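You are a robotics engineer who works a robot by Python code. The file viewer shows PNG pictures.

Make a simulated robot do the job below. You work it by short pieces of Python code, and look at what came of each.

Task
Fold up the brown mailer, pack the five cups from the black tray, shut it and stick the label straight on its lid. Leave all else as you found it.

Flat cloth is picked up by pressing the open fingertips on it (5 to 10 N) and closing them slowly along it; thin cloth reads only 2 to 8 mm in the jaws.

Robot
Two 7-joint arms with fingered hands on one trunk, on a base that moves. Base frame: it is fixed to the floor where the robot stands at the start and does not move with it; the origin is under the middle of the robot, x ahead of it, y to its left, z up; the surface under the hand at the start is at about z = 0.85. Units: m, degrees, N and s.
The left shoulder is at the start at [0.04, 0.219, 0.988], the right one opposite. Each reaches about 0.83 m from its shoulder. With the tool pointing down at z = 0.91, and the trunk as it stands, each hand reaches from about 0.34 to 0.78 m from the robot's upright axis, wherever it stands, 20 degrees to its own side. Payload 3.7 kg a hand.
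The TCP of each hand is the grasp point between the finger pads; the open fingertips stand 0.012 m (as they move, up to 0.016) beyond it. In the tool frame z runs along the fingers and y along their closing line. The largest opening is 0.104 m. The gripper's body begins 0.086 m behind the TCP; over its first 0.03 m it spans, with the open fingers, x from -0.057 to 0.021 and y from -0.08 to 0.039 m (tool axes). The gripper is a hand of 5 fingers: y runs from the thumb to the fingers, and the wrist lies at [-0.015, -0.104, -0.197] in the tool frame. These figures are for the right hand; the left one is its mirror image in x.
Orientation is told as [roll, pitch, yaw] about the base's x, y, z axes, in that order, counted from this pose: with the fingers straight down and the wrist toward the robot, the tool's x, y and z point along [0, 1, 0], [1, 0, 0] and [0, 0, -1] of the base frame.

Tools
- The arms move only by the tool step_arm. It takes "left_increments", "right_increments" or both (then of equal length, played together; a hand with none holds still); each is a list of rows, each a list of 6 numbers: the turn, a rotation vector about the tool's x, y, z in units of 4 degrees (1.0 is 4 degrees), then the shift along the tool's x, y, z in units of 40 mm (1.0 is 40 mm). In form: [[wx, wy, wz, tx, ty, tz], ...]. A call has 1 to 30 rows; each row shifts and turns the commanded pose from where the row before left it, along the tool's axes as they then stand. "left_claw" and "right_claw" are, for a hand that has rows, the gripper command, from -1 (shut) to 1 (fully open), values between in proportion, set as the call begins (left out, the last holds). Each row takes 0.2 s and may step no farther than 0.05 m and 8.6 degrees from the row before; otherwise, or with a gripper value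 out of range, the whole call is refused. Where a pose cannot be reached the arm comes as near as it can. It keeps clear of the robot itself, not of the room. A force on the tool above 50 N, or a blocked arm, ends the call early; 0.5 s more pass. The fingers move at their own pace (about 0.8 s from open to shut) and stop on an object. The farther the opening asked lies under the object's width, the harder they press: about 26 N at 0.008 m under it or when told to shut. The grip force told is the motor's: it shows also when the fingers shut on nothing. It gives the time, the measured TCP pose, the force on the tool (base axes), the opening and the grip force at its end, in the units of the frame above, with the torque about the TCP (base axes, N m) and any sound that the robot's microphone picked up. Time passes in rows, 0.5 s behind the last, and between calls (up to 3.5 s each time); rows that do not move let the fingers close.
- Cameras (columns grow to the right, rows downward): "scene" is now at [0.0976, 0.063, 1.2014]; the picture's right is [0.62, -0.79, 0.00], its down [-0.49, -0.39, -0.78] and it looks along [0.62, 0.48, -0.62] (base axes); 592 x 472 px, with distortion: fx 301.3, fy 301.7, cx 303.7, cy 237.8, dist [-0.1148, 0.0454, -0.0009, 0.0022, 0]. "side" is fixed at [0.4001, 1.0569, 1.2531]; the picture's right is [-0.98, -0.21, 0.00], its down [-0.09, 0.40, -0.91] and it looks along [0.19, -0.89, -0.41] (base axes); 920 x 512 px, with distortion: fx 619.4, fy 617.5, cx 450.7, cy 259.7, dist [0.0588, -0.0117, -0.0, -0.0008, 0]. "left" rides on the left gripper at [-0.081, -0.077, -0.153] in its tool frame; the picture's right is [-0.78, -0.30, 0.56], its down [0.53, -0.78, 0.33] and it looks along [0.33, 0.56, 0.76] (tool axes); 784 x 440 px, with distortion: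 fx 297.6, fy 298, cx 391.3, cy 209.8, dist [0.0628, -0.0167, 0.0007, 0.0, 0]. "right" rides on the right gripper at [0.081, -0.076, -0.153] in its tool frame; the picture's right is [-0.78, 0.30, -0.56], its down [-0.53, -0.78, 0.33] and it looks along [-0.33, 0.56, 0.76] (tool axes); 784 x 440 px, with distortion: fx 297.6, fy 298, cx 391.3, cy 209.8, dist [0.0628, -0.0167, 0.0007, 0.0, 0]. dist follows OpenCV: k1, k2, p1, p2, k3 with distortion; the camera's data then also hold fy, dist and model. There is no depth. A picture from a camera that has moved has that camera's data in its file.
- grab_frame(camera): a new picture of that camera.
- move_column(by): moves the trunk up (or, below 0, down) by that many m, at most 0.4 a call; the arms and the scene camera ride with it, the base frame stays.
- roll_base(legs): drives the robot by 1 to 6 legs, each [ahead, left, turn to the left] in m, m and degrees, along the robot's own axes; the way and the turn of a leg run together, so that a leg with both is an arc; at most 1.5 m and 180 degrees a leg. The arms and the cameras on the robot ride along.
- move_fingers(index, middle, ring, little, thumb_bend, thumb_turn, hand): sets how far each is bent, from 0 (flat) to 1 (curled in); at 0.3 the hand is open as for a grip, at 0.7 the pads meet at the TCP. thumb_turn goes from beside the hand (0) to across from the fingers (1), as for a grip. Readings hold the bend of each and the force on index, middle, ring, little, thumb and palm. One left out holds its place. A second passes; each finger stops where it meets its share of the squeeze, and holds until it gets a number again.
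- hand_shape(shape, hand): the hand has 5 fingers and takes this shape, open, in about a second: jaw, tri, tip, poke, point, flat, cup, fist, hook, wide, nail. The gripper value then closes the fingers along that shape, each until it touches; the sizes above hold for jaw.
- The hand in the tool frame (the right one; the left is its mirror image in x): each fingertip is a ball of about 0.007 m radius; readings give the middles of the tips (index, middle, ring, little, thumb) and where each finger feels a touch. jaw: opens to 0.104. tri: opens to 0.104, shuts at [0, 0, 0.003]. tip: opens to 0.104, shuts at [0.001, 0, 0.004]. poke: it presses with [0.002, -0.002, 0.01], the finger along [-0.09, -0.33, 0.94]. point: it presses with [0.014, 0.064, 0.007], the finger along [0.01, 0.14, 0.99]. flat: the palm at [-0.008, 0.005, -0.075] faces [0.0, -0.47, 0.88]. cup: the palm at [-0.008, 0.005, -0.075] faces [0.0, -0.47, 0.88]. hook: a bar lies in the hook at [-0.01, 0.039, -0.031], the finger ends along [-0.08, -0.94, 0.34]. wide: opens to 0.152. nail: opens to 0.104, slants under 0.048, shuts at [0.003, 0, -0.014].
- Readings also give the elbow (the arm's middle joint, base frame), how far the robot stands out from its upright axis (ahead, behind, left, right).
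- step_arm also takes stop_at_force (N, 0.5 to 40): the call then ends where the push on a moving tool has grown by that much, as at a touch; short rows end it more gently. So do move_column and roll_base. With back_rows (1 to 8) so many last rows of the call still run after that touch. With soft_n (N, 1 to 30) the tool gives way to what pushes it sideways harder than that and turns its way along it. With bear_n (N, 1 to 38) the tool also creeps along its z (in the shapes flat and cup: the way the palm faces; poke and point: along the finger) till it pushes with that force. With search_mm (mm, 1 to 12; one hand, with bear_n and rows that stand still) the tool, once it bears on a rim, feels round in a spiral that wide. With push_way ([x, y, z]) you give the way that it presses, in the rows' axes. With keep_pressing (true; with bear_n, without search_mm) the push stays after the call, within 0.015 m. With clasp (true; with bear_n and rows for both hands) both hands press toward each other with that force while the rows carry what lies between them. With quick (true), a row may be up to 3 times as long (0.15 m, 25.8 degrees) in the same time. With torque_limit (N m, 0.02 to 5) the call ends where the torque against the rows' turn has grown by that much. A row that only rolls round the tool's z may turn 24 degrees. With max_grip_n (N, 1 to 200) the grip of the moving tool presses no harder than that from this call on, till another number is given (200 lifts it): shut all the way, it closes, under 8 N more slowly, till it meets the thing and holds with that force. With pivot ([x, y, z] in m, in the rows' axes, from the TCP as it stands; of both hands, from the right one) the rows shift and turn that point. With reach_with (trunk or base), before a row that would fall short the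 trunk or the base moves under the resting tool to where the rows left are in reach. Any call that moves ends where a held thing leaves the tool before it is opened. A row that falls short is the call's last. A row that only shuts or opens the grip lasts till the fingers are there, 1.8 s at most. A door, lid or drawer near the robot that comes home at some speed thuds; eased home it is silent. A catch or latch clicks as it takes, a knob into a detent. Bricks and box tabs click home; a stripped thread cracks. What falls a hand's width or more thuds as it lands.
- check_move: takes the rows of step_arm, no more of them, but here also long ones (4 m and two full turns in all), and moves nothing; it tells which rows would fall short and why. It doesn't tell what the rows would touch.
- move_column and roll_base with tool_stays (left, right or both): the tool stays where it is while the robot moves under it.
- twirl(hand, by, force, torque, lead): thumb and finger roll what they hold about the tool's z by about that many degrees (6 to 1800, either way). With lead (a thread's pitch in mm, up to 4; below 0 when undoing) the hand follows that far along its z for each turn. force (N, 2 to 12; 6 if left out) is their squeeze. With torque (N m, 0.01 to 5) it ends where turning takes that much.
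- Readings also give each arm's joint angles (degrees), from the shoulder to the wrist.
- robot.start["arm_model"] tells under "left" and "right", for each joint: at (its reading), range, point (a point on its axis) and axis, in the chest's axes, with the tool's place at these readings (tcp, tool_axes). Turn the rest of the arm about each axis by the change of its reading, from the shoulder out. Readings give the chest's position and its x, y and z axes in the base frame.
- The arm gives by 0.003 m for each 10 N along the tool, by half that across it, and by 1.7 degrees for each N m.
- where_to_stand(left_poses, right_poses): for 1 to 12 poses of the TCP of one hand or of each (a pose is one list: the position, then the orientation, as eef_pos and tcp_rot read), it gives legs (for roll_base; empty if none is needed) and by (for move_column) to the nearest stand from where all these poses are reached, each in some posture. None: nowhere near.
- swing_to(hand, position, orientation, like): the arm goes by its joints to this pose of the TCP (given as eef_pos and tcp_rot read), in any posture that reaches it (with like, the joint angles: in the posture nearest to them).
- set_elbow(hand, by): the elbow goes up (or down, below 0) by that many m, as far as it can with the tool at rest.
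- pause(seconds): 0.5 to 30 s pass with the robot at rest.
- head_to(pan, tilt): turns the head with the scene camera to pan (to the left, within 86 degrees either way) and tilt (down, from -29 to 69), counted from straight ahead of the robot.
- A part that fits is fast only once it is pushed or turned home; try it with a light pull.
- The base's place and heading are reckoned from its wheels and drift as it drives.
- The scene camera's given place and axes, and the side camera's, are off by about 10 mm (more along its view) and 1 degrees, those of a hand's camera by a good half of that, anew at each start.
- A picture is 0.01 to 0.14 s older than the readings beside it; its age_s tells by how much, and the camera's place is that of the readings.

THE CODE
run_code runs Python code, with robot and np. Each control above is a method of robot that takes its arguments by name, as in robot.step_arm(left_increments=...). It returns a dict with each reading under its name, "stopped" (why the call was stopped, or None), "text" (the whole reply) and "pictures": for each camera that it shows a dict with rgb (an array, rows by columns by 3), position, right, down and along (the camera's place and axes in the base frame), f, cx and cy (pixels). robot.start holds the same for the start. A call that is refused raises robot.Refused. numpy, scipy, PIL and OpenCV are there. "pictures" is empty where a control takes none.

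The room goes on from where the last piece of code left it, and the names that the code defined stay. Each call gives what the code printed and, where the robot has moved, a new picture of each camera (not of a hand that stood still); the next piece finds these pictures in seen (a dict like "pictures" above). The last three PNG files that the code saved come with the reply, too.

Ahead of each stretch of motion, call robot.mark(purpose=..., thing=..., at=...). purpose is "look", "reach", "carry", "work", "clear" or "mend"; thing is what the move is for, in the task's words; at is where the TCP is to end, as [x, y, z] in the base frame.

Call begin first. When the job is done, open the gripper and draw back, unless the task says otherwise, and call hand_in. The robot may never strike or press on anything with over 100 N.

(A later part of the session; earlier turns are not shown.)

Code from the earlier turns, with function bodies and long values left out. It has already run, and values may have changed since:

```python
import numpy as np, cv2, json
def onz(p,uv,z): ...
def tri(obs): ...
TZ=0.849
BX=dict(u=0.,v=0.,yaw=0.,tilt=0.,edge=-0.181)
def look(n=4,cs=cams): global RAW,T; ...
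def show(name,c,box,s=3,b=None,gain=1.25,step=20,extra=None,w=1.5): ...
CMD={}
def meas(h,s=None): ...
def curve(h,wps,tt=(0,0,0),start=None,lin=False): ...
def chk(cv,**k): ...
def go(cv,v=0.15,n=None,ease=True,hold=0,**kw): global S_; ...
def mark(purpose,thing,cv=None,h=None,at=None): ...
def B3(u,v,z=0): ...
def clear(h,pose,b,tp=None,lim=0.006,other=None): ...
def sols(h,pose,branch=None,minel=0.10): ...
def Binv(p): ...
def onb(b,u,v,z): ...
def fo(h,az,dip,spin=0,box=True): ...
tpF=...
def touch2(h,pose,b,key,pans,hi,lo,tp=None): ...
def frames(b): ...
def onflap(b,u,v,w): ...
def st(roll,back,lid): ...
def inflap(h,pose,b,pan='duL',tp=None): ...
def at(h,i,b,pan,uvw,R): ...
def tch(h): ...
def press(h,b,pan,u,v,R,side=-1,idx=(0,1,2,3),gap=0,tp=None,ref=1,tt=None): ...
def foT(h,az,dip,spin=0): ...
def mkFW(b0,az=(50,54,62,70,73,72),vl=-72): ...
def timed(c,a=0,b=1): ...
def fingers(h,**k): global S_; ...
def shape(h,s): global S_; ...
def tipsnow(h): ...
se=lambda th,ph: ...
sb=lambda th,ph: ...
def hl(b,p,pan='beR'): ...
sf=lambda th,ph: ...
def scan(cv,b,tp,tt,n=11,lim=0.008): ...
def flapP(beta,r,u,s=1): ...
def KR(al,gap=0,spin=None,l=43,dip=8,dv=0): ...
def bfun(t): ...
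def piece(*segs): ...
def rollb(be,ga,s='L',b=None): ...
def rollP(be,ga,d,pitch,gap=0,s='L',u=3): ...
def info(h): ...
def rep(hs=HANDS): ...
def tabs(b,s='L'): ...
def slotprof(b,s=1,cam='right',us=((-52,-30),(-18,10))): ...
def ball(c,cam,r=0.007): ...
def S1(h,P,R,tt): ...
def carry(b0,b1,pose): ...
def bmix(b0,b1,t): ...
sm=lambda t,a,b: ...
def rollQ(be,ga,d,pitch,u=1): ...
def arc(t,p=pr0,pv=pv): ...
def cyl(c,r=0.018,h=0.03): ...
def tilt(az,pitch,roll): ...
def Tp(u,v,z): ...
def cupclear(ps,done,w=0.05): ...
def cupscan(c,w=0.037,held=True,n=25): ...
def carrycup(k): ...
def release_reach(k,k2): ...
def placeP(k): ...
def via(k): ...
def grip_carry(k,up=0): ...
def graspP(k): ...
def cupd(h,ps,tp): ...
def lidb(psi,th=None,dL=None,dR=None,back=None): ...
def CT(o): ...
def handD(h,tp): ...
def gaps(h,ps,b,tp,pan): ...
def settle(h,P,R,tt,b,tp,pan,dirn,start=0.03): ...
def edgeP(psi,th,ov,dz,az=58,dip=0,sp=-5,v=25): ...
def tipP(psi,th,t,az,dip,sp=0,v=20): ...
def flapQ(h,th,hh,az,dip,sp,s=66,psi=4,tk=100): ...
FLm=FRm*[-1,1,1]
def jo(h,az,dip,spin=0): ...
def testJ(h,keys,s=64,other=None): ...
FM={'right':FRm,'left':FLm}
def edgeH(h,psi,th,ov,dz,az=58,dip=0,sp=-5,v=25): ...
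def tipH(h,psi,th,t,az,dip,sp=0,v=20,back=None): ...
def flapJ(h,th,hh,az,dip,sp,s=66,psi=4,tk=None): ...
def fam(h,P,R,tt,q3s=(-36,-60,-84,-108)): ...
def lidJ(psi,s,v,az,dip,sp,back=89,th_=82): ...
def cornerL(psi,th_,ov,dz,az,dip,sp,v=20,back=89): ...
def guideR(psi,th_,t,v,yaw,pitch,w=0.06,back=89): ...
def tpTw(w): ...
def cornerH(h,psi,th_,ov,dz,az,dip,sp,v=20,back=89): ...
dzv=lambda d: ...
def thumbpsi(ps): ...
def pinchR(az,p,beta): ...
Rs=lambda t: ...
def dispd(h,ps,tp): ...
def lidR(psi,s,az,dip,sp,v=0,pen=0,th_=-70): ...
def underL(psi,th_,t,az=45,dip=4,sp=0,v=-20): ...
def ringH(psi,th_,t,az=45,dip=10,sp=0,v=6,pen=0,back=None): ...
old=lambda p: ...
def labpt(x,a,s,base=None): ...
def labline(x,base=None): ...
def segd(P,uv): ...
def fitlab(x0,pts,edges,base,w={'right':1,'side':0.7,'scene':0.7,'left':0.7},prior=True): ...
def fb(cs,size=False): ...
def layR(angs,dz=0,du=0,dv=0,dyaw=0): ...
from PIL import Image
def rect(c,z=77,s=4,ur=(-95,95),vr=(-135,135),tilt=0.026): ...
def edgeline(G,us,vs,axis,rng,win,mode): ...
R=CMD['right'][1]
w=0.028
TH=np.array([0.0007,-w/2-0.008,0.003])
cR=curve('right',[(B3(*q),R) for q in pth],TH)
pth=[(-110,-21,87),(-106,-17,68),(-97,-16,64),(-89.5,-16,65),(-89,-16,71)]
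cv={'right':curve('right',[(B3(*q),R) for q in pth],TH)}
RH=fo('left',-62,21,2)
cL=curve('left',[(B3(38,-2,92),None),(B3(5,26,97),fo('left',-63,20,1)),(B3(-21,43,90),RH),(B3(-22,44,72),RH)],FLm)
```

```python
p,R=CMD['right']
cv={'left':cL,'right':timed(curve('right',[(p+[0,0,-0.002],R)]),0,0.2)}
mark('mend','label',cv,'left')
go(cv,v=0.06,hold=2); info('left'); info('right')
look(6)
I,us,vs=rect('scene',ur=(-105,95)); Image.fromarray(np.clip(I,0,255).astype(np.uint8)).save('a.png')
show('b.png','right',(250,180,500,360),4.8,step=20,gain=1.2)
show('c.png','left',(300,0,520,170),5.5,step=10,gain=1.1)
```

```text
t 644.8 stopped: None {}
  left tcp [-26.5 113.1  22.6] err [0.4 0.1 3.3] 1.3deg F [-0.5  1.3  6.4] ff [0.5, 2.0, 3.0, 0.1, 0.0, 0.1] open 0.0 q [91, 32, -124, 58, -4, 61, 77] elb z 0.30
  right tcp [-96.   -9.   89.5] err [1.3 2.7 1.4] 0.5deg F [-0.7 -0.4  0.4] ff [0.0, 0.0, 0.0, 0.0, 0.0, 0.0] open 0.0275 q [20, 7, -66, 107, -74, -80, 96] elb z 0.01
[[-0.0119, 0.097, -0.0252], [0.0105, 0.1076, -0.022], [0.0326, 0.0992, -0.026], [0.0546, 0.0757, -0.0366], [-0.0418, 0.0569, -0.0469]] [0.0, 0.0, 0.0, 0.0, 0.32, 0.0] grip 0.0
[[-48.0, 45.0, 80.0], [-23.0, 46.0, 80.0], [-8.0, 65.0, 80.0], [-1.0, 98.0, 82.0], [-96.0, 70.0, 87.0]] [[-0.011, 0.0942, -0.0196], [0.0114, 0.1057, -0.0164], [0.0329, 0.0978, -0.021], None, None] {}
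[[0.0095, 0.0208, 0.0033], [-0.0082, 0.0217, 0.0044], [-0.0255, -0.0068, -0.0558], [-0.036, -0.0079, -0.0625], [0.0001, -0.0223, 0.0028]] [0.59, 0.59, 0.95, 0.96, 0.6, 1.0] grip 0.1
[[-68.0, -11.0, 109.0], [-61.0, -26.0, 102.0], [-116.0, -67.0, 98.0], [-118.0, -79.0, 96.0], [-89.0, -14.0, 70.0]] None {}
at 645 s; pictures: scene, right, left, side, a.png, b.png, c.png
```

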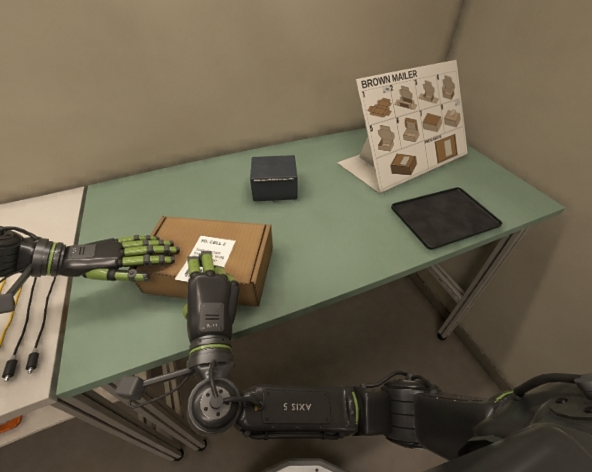

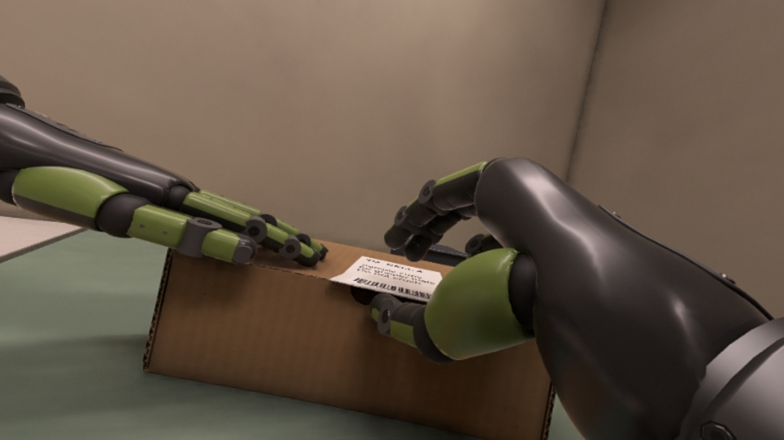

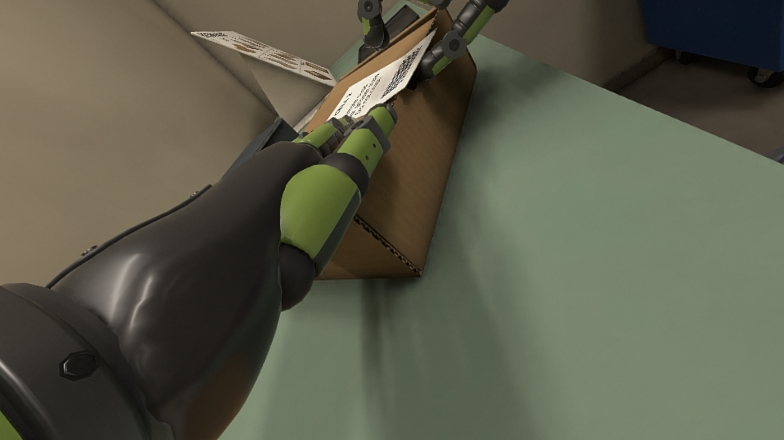

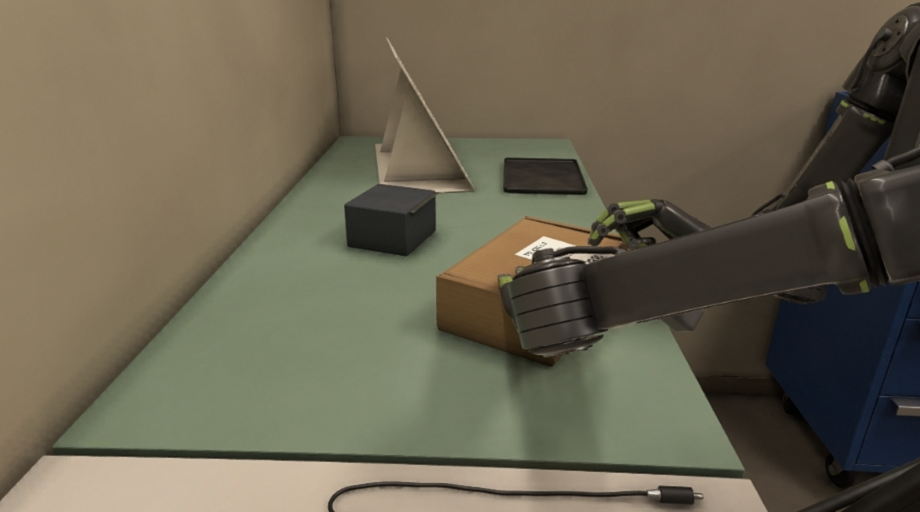

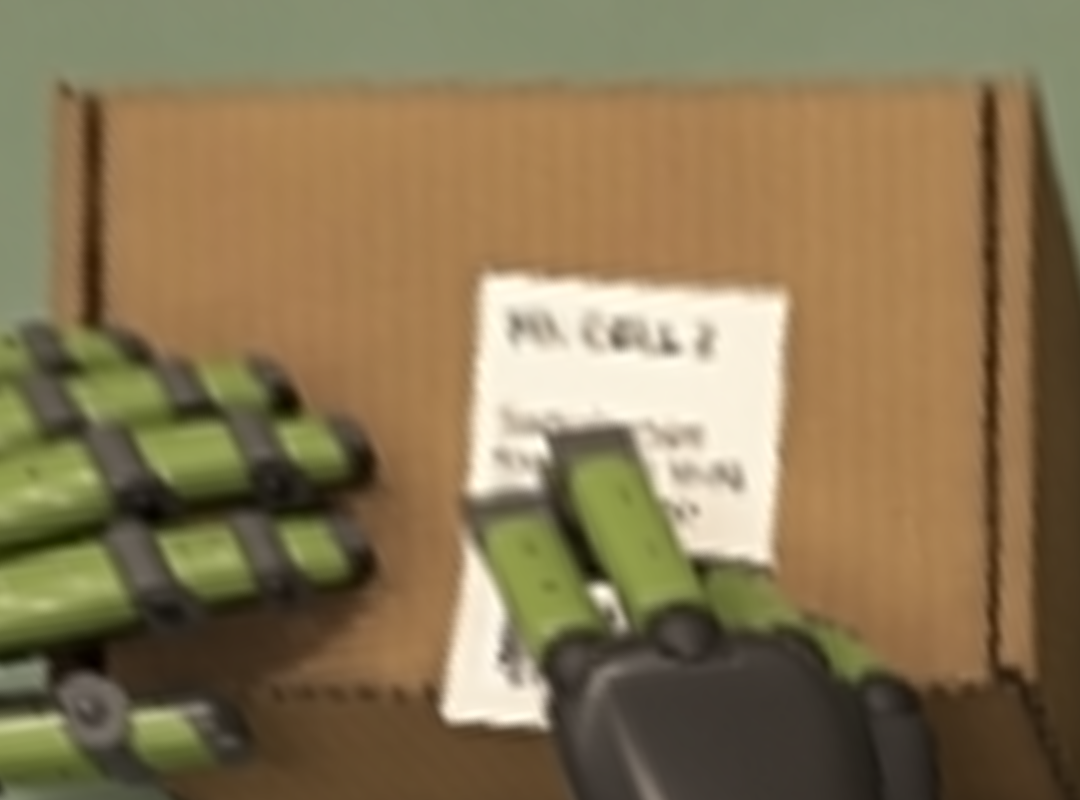

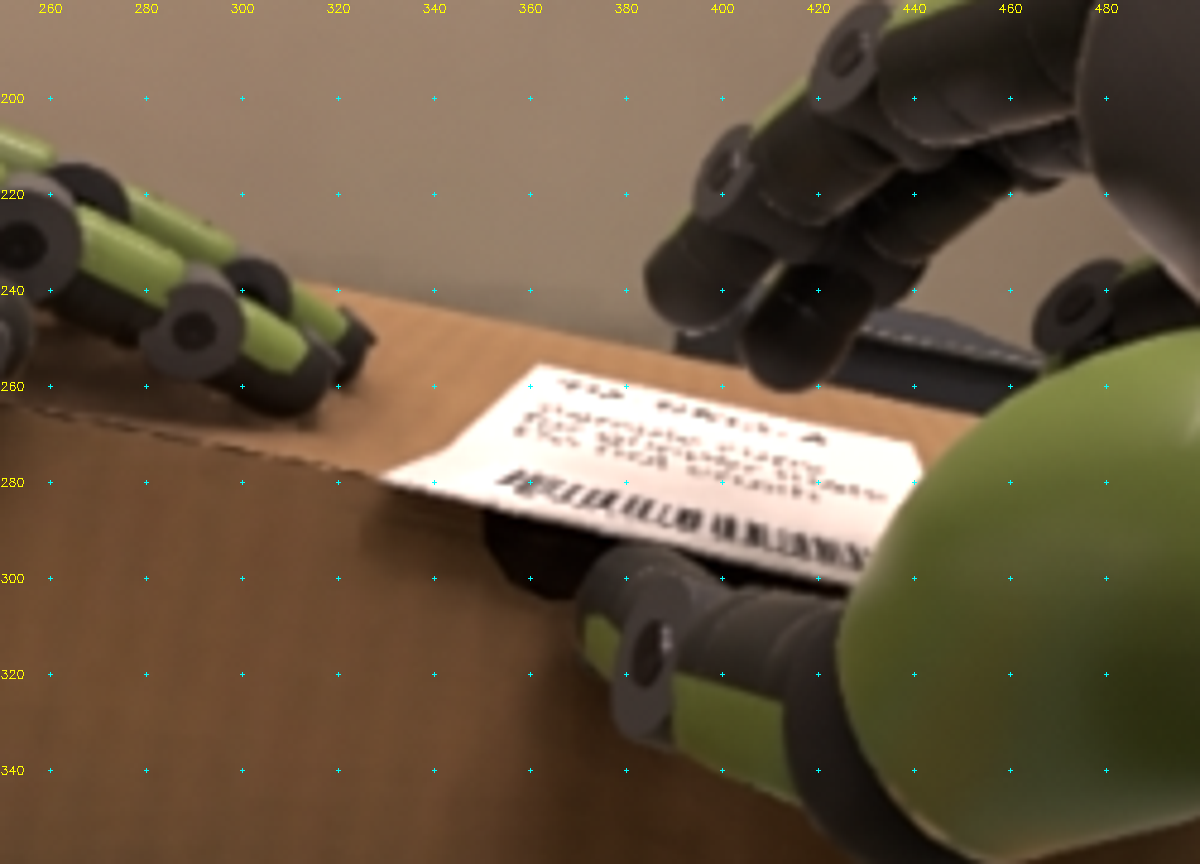

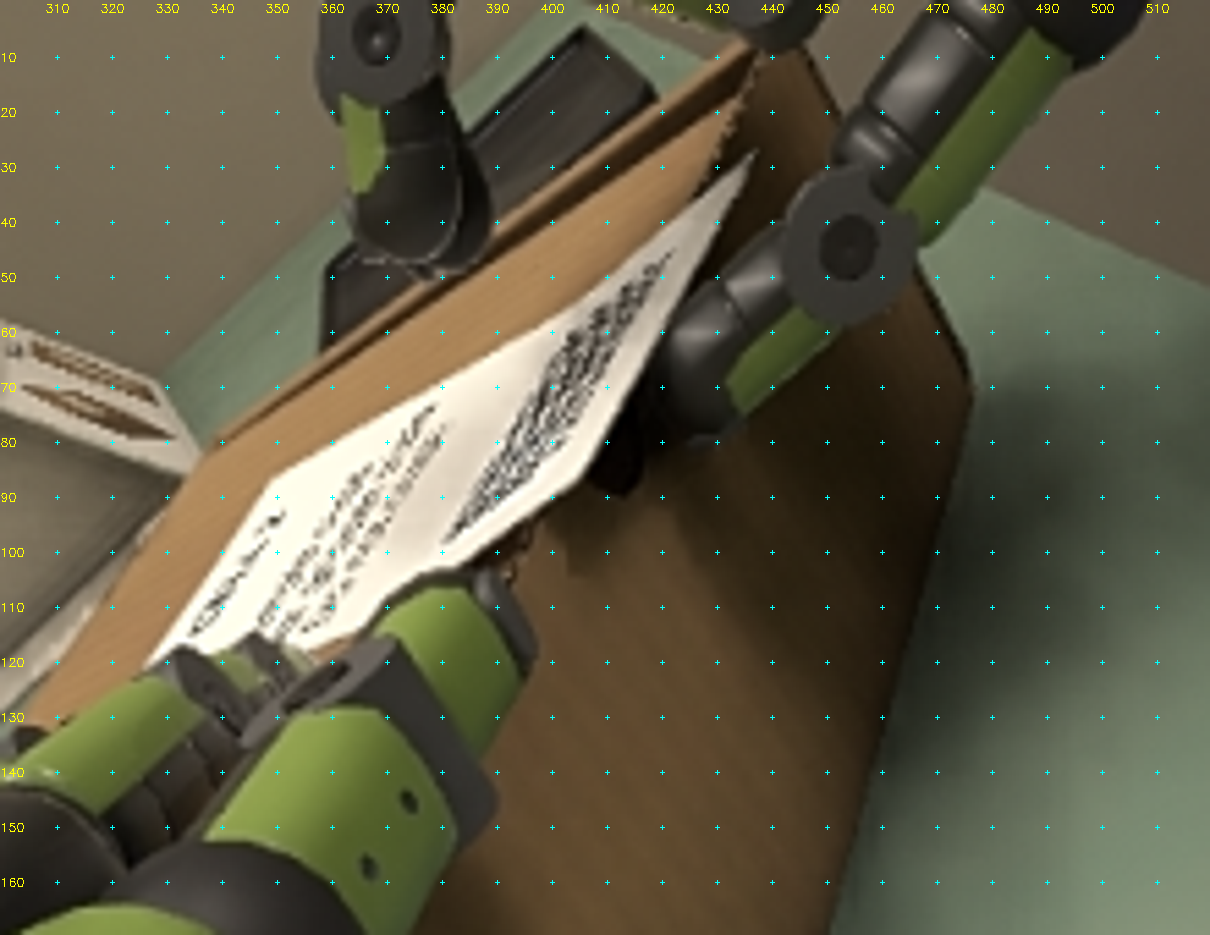

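```python
R=CMD['right'][1]
cv={'right':curve('right',[(B3(*q),R) for q in [(-88.5,-16,75),(-86,-16,82)]],TH)}
mark('mend','label',cv,'right')
go(cv,v=0.018,hold=2); info('right'); info('left')
look(6)
show('b.png','right',(250,180,500,360),4.8,step=20,gain=1.2)
show('c.png','left',(300,0,520,170),5.5,step=10,gain=1.1)
```

```text
t 646.5 stopped: None {}
  left tcp [-25.9 112.2  23. ] err [ 1.  -0.8  3.7] 1.8deg F [-0.7 -1.7  7.8] ff [0.1, 4.7, 3.3, 0.0, 0.0, 0.0] open 0.096 q [91, 32, -123, 58, -4, 61, 76] elb z 0.30
  right tcp [-94.7 -11.  100.9] err [-0.   2.2 -0.2] 0.4deg F [ 0.4  1.5 -3.1] ff [0.1, 0.1, 0.0, 0.0, 3.7, 0.1] open 0.0291 q [21, 6, -65, 109, -73, -80, 94] elb z 0.01
[[0.0095, 0.0208, 0.0033], [-0.0082, 0.0217, 0.0044], [-0.0255, -0.0068, -0.0558], [-0.036, -0.0079, -0.0625], [0.0001, -0.0223, 0.0028]] [0.59, 0.59, 0.95, 0.96, 0.58, 1.0] grip 0.1
[[-66.0, -13.0, 120.0], [-59.0, -27.0, 114.0], [-114.0, -68.0, 109.0], [-116.0, -80.0, 107.0], [-87.0, -15.0, 81.0]] [None, None, None, None, [0.0006, -0.0167, 0.0029]] {}
[[-0.012, 0.096, -0.0241], [0.0114, 0.1061, -0.0195], [0.0329, 0.0968, -0.0245], [0.0546, 0.0757, -0.0366], [-0.0418, 0.0569, -0.0469]] [0.0, 0.0, 0.0, 0.0, 0.32, 0.0] grip 0.1
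[[-48.0, 45.0, 80.0], [-22.0, 47.0, 78.0], [-8.0, 66.0, 79.0], [-0.0, 98.0, 83.0], [-95.0, 70.0, 88.0]] [None, [0.0105, 0.105, -0.0148], [0.0333, 0.0962, -0.0189], None, None] {}
at 646 s; pictures: scene, right, left, side, b.png, c.png
```

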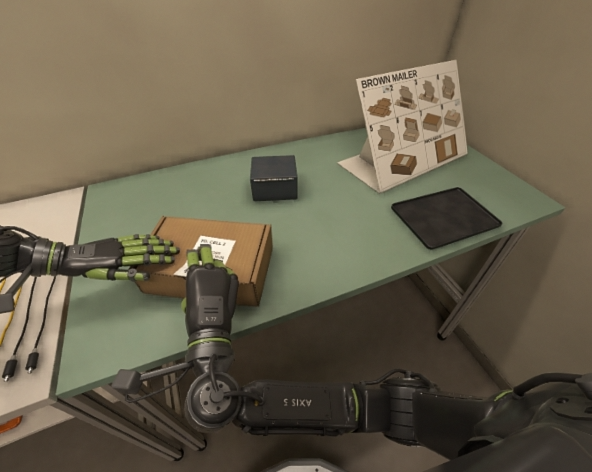

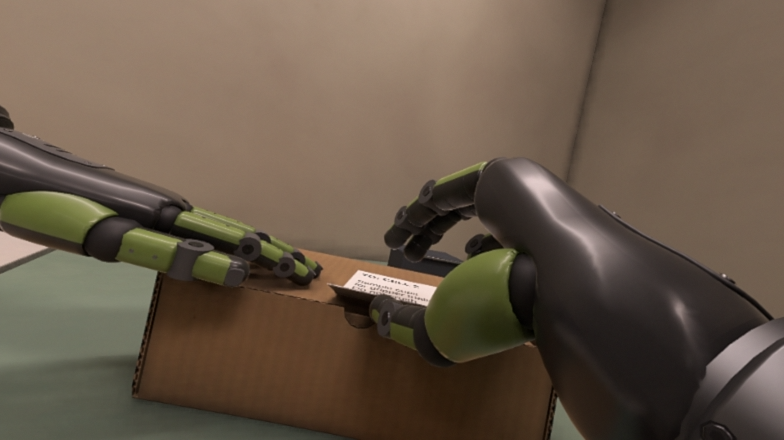

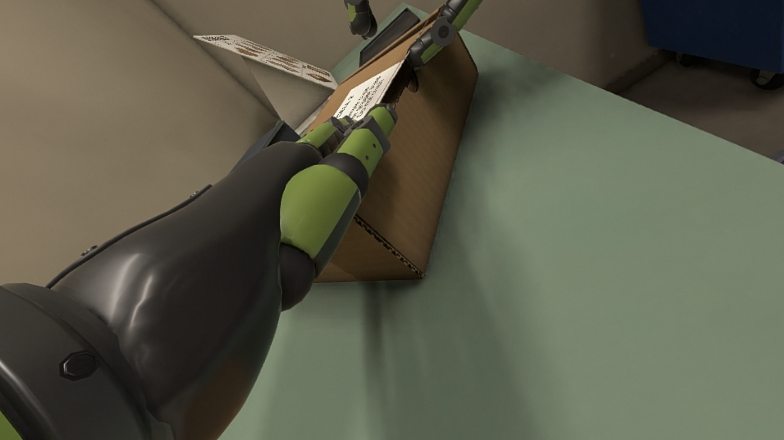

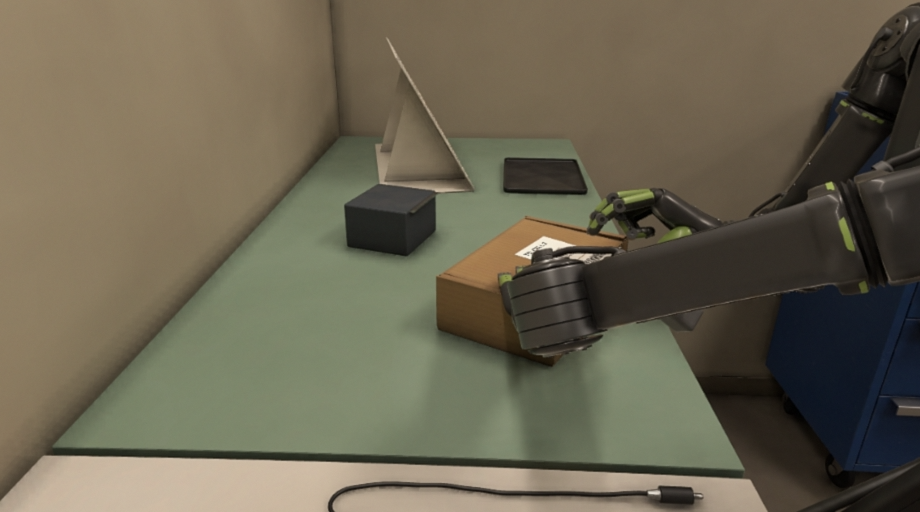

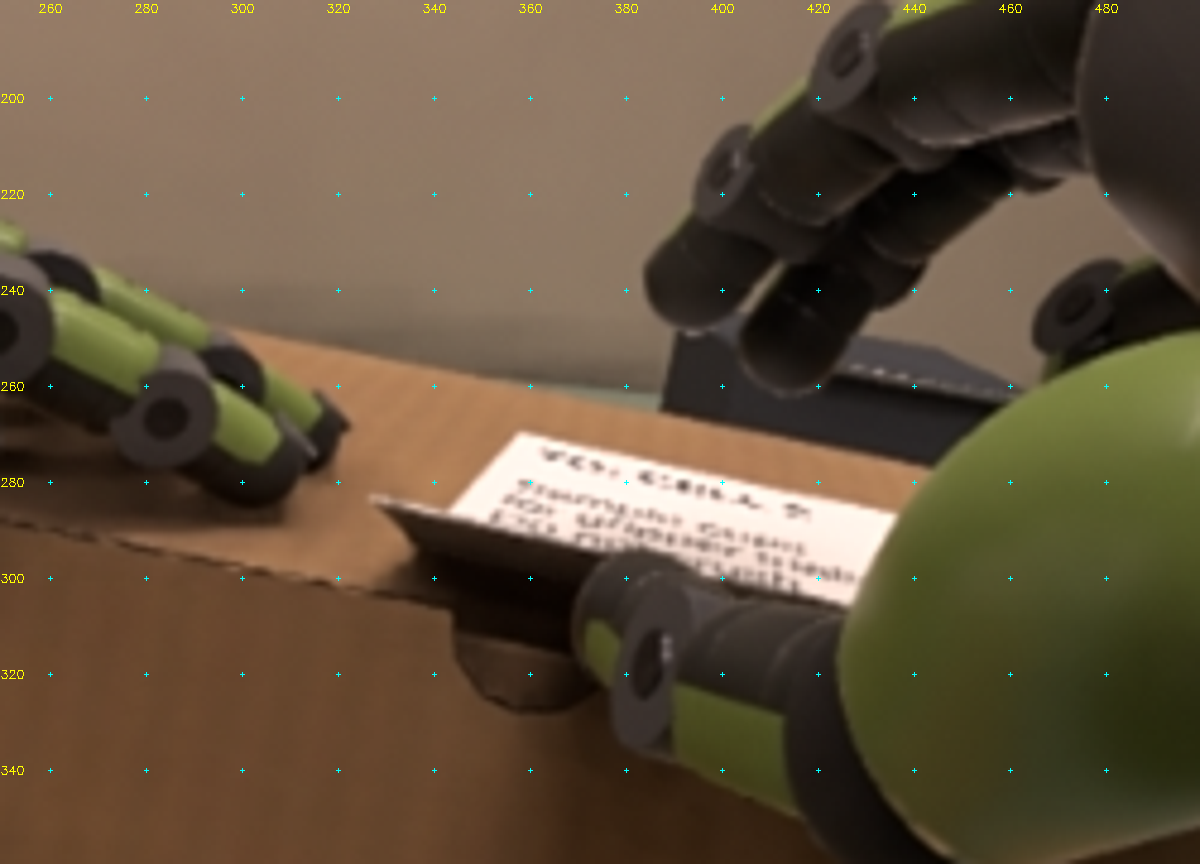

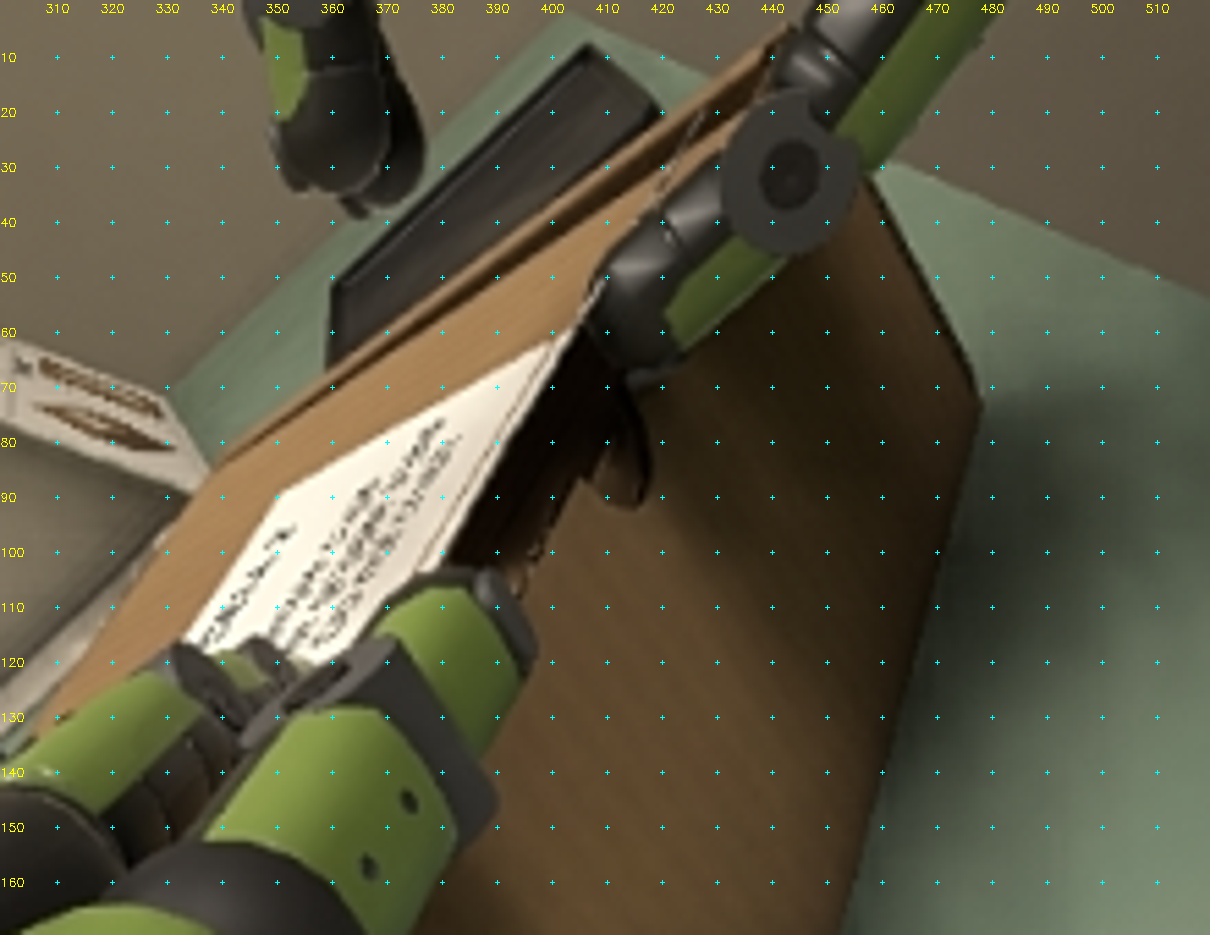

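```python
pL,RL_=CMD['left']
cv={'right':curve('right',[(B3(-82,-16,87),R)],TH),'left':timed(curve('left',[(pL+[0,0,-0.004],RL_)]),0,0.5)}
mark('mend','label',cv,'right')
go(cv,n=5,hold=2); info('right'); info('left')
look(6)
show('b.png','right',(250,180,500,360),4.8,step=20,gain=1.2)
show('c.png','left',(300,0,520,170),5.5,step=10,gain=1.1)
```

```text
t 648.4 stopped: None {}
  left tcp [-27.  112.4  22.1] err [-0.1 -0.6  6.8] 2.4deg F [-0.8 -1.6 10.8] ff [2.1, 5.6, 3.1, 0.0, 0.0, 0.0] open 0.0 q [90, 32, -123, 57, -4, 62, 76] elb z 0.29
  right tcp [-90.6 -12.8 106.7] err [0.5 2.3 0.6] 0.4deg F [-1.9  0.7 -2.2] ff [0.1, 0.0, 0.1, 0.0, 3.2, 0.0] open 0.0281 q [21, 6, -64, 109, -72, -80, 93] elb z 0.01
[[0.0095, 0.0208, 0.0033], [-0.0082, 0.0217, 0.0044], [-0.0255, -0.0068, -0.0558], [-0.036, -0.0079, -0.0625], [0.0005, -0.0206, 0.0028]] [0.59, 0.59, 0.95, 0.96, 0.59, 1.0] grip 0.0
[[-62.0, -12.0, 126.0], [-54.0, -27.0, 119.0], [-110.0, -68.0, 115.0], [-112.0, -80.0, 113.0], [-82.0, -14.0, 89.0]] [None, None, None, None, [-0.0002, -0.0155, 0.0034]] {}
[[-0.012, 0.096, -0.0241], [0.0109, 0.1071, -0.0205], [0.0323, 0.0981, -0.025], [0.0546, 0.0757, -0.0366], [-0.0418, 0.0569, -0.0469]] [0.0, 0.0, 0.0, 0.0, 0.32, 0.0] grip 0.0
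[[-49.0, 45.0, 80.0], [-24.0, 46.0, 80.0], [-10.0, 65.0, 80.0], [-2.0, 98.0, 83.0], [-97.0, 70.0, 87.0]] [[-0.0105, 0.0944, -0.019], [0.011, 0.1049, -0.0164], [0.0335, 0.0962, -0.0196], None, None] {}
at 648 s; pictures: scene, right, left, side, b.png, c.png
```

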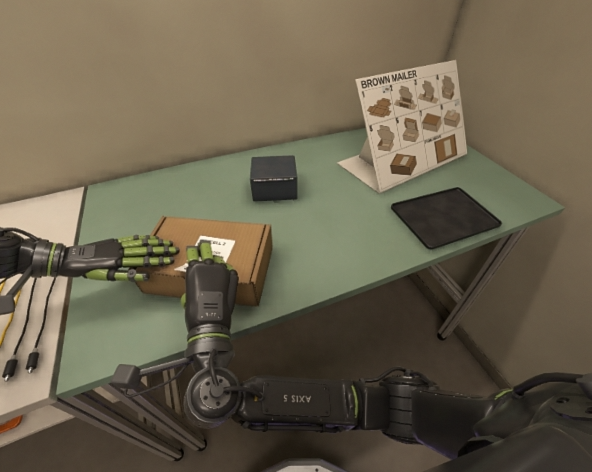

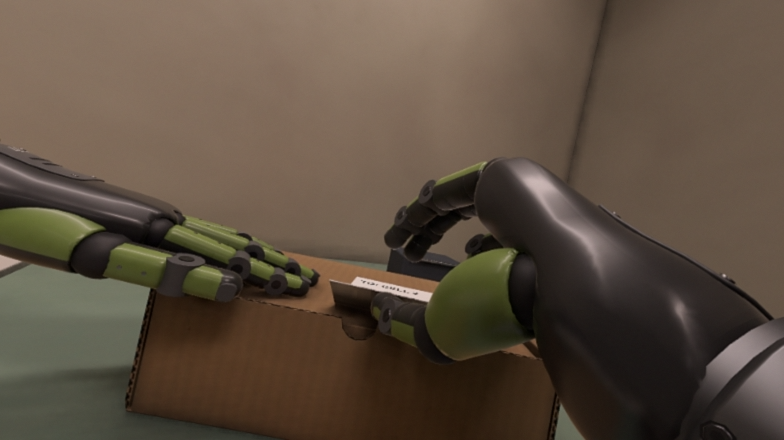

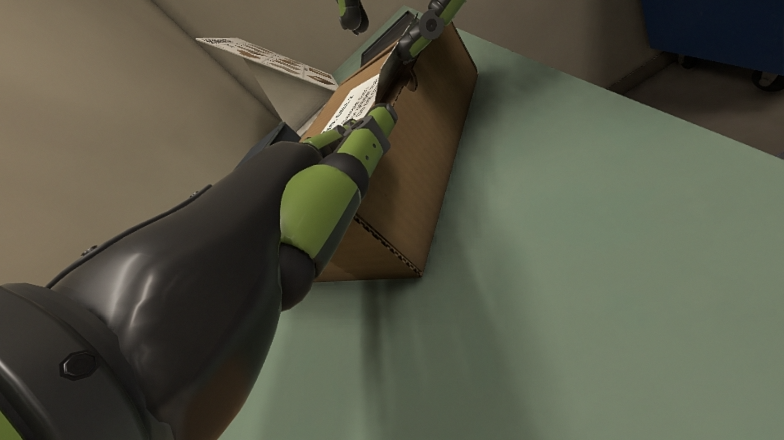

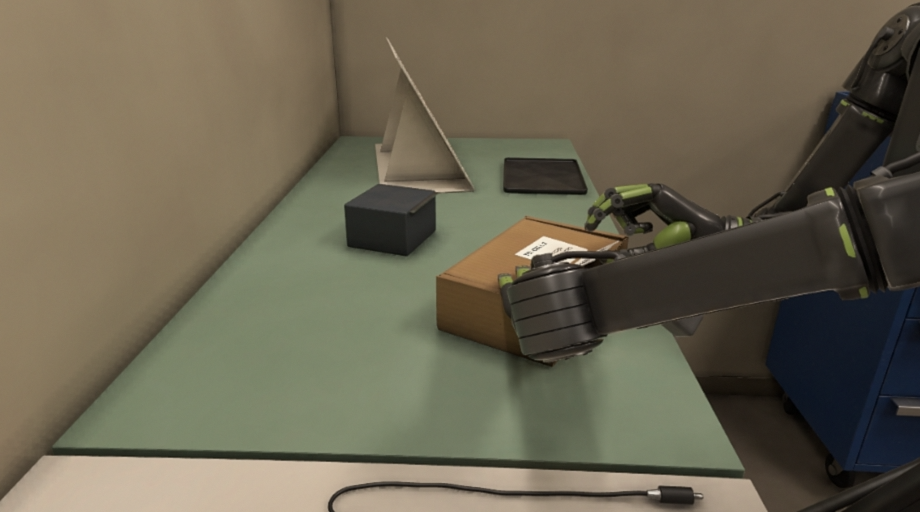

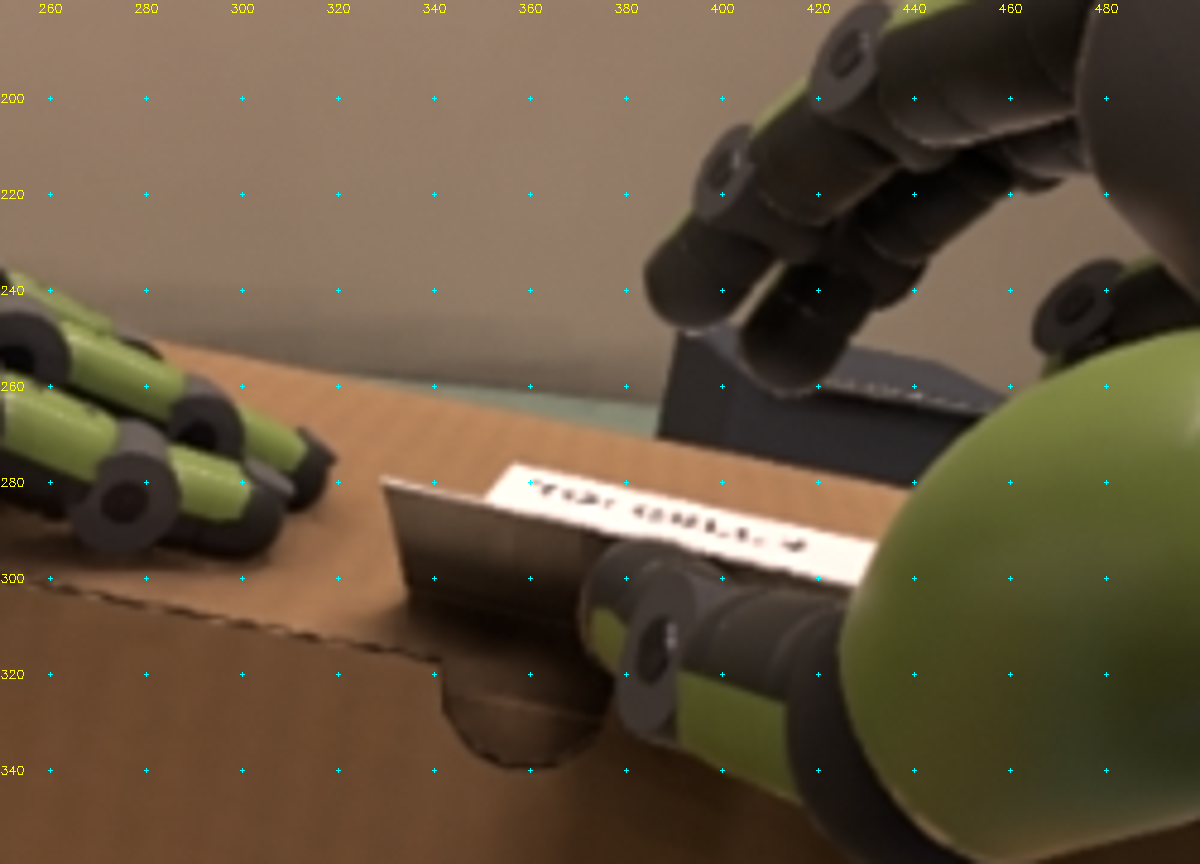

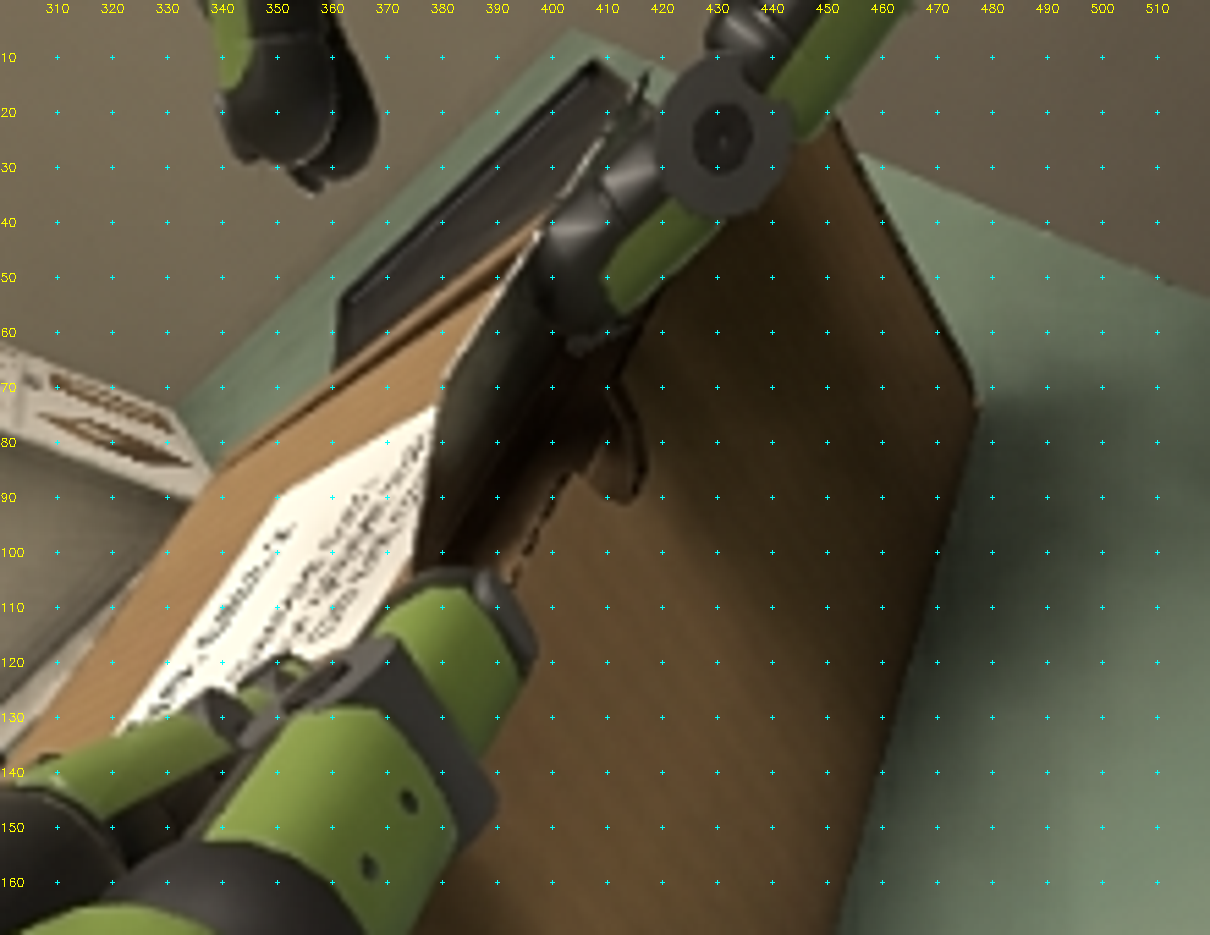

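```python
show('a.png','scene',(165,230,245,290),12,step=10,gain=1.0)
for n,o in [('near left',[('right',(329,279)),('left',(380,69))]),('hinge1 left',[('right',(335,305)),('left',(375,104))]),('far left',[('right',(356.5,276)),('left',(321,133))])]:
    X,r=tri([(T[c],uv) for c,uv in o]); print(n,np.round(Binv(X),1),r)
show('b.png','left',(340,40,420,120),12,step=10,gain=2.2)
show('c.png','side',(500,225,620,275),10,step=10,gain=1.0)
```

```text
near left [-80.3  19.9  95.5] [array([-0.1,  0.2]), array([-0.1, -0.1])]
hinge1 left [-56.9  16.7  75.3] [array([ 0.8, -2.8]), array([2. , 1.5])]
far left [15.6 13.  78.2] [array([ 0.1, -0.6]), array([0.5, 0.4])]
at 648 s; pictures: a.png, b.png, c.png
```

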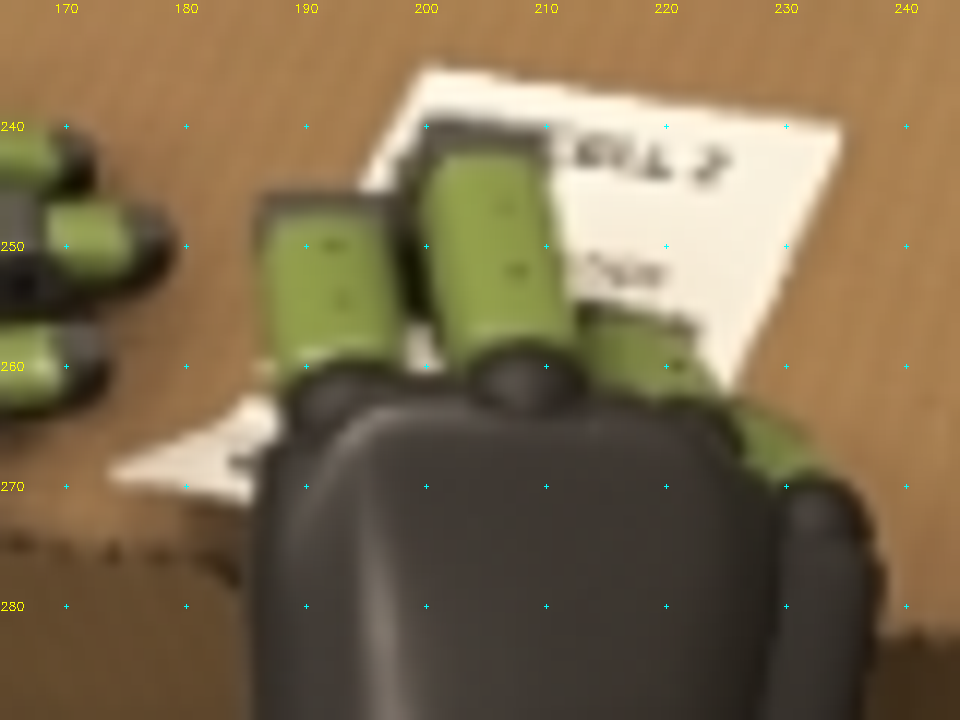

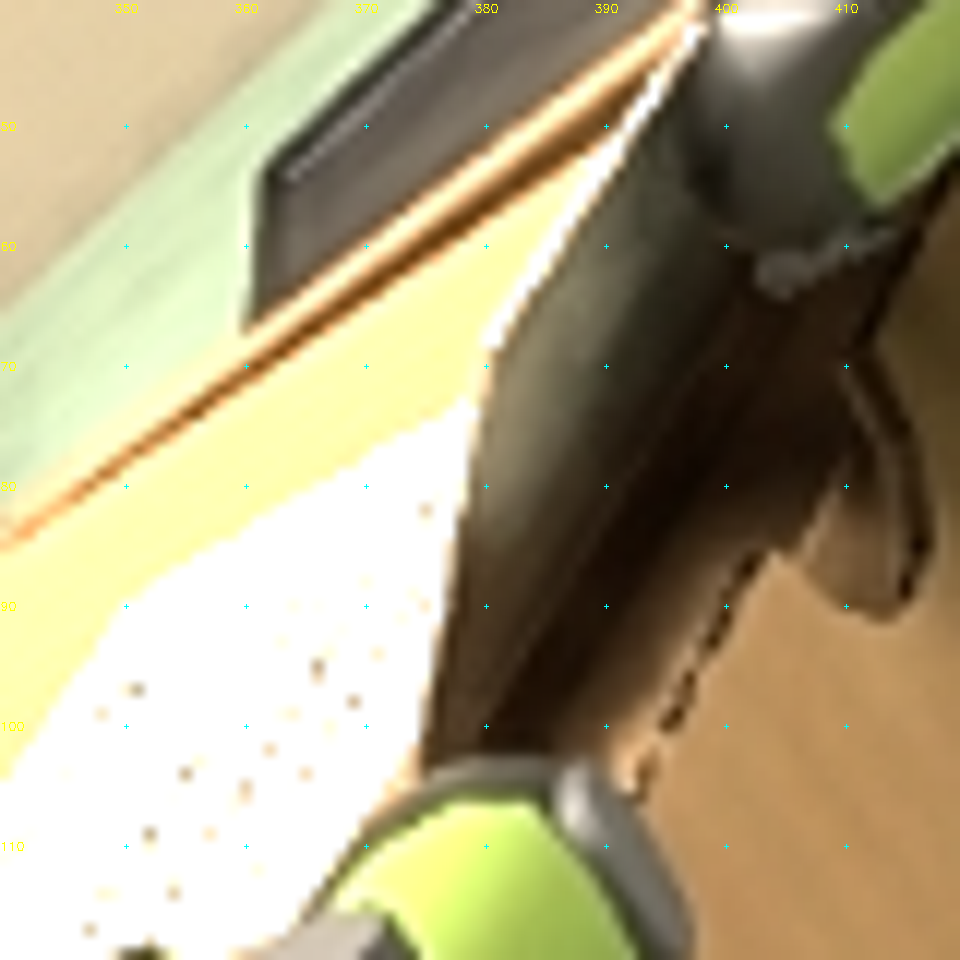

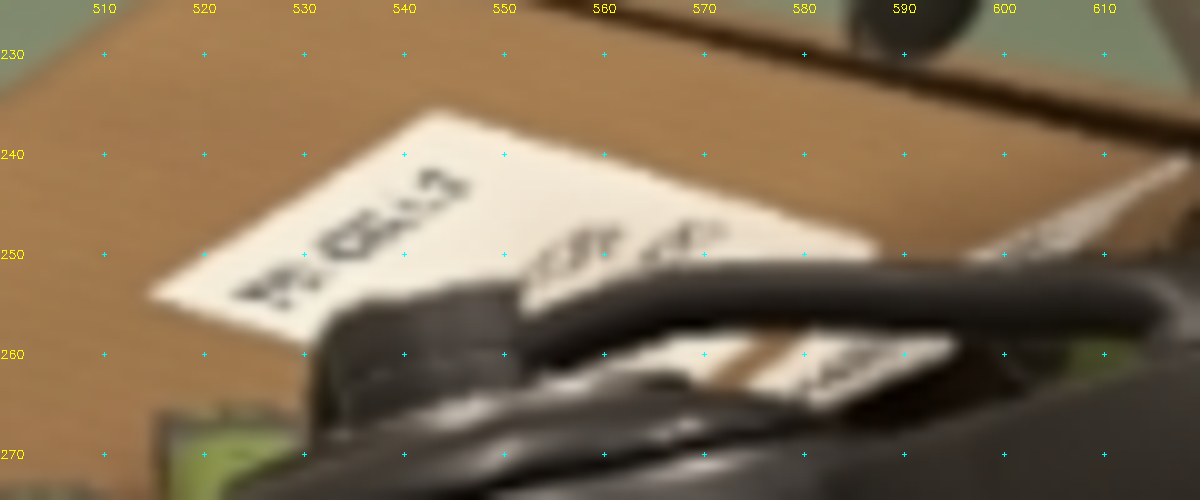

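```python
look(16)
def onlid(c,uv,z0=76.3):
    z=74.
    for _ in range(3):
        X=Binv(onz(T[c],np.array([uv],float),TZ+z*1e-3)[0]); z=z0+0.026*(X[0]-56)
    return np.round(X,1)
for uv in [(543.5,235.5),(514.5,254),(587.3,249.3),(597,250.2),(573,259),(578.5,259),(570,262.5),(574,263)]: print(uv,onlid('side',uv))
for uv in [(200,235),(234.7,240),(185,262.5),(186.5,260),(225.5,262)]: print(uv,onlid('scene',uv))
show('a.png','side',(555,232,625,272),17,step=10,gain=1.0)
show('b.png','scene',(170,248,205,278),28,step=5,gain=0.9)
show('c.png','left',(315,70,395,140),12,step=10,gain=0.8)
```

```text
(543.5, 235.5) [ 20.4 -62.1  75.4]
(514.5, 254) [25.  16.3 75.5]
(587.3, 249.3) [-47.1 -52.7  73.6]
(597, 250.2) [-58.7 -57.3  73.3]
(573, 259) [-43.4 -13.2  73.7]
(578.5, 259) [-49.2 -17.3  73.6]
(570, 262.5) [-44.4  -1.2  73.7]
(574, 263) [-49.1  -2.7  73.6]
(200, 235) [27.4 15.1 75.6]
(234.7, 240) [ 22.6 -60.3  75.4]
(185, 262.5) [-45.6  18.9  73.7]
(186.5, 260) [-39.4  18.3  73.8]
(225.5, 262) [-34.4 -58.   73.9]
at 648 s; pictures: a.png, b.png, c.png
```

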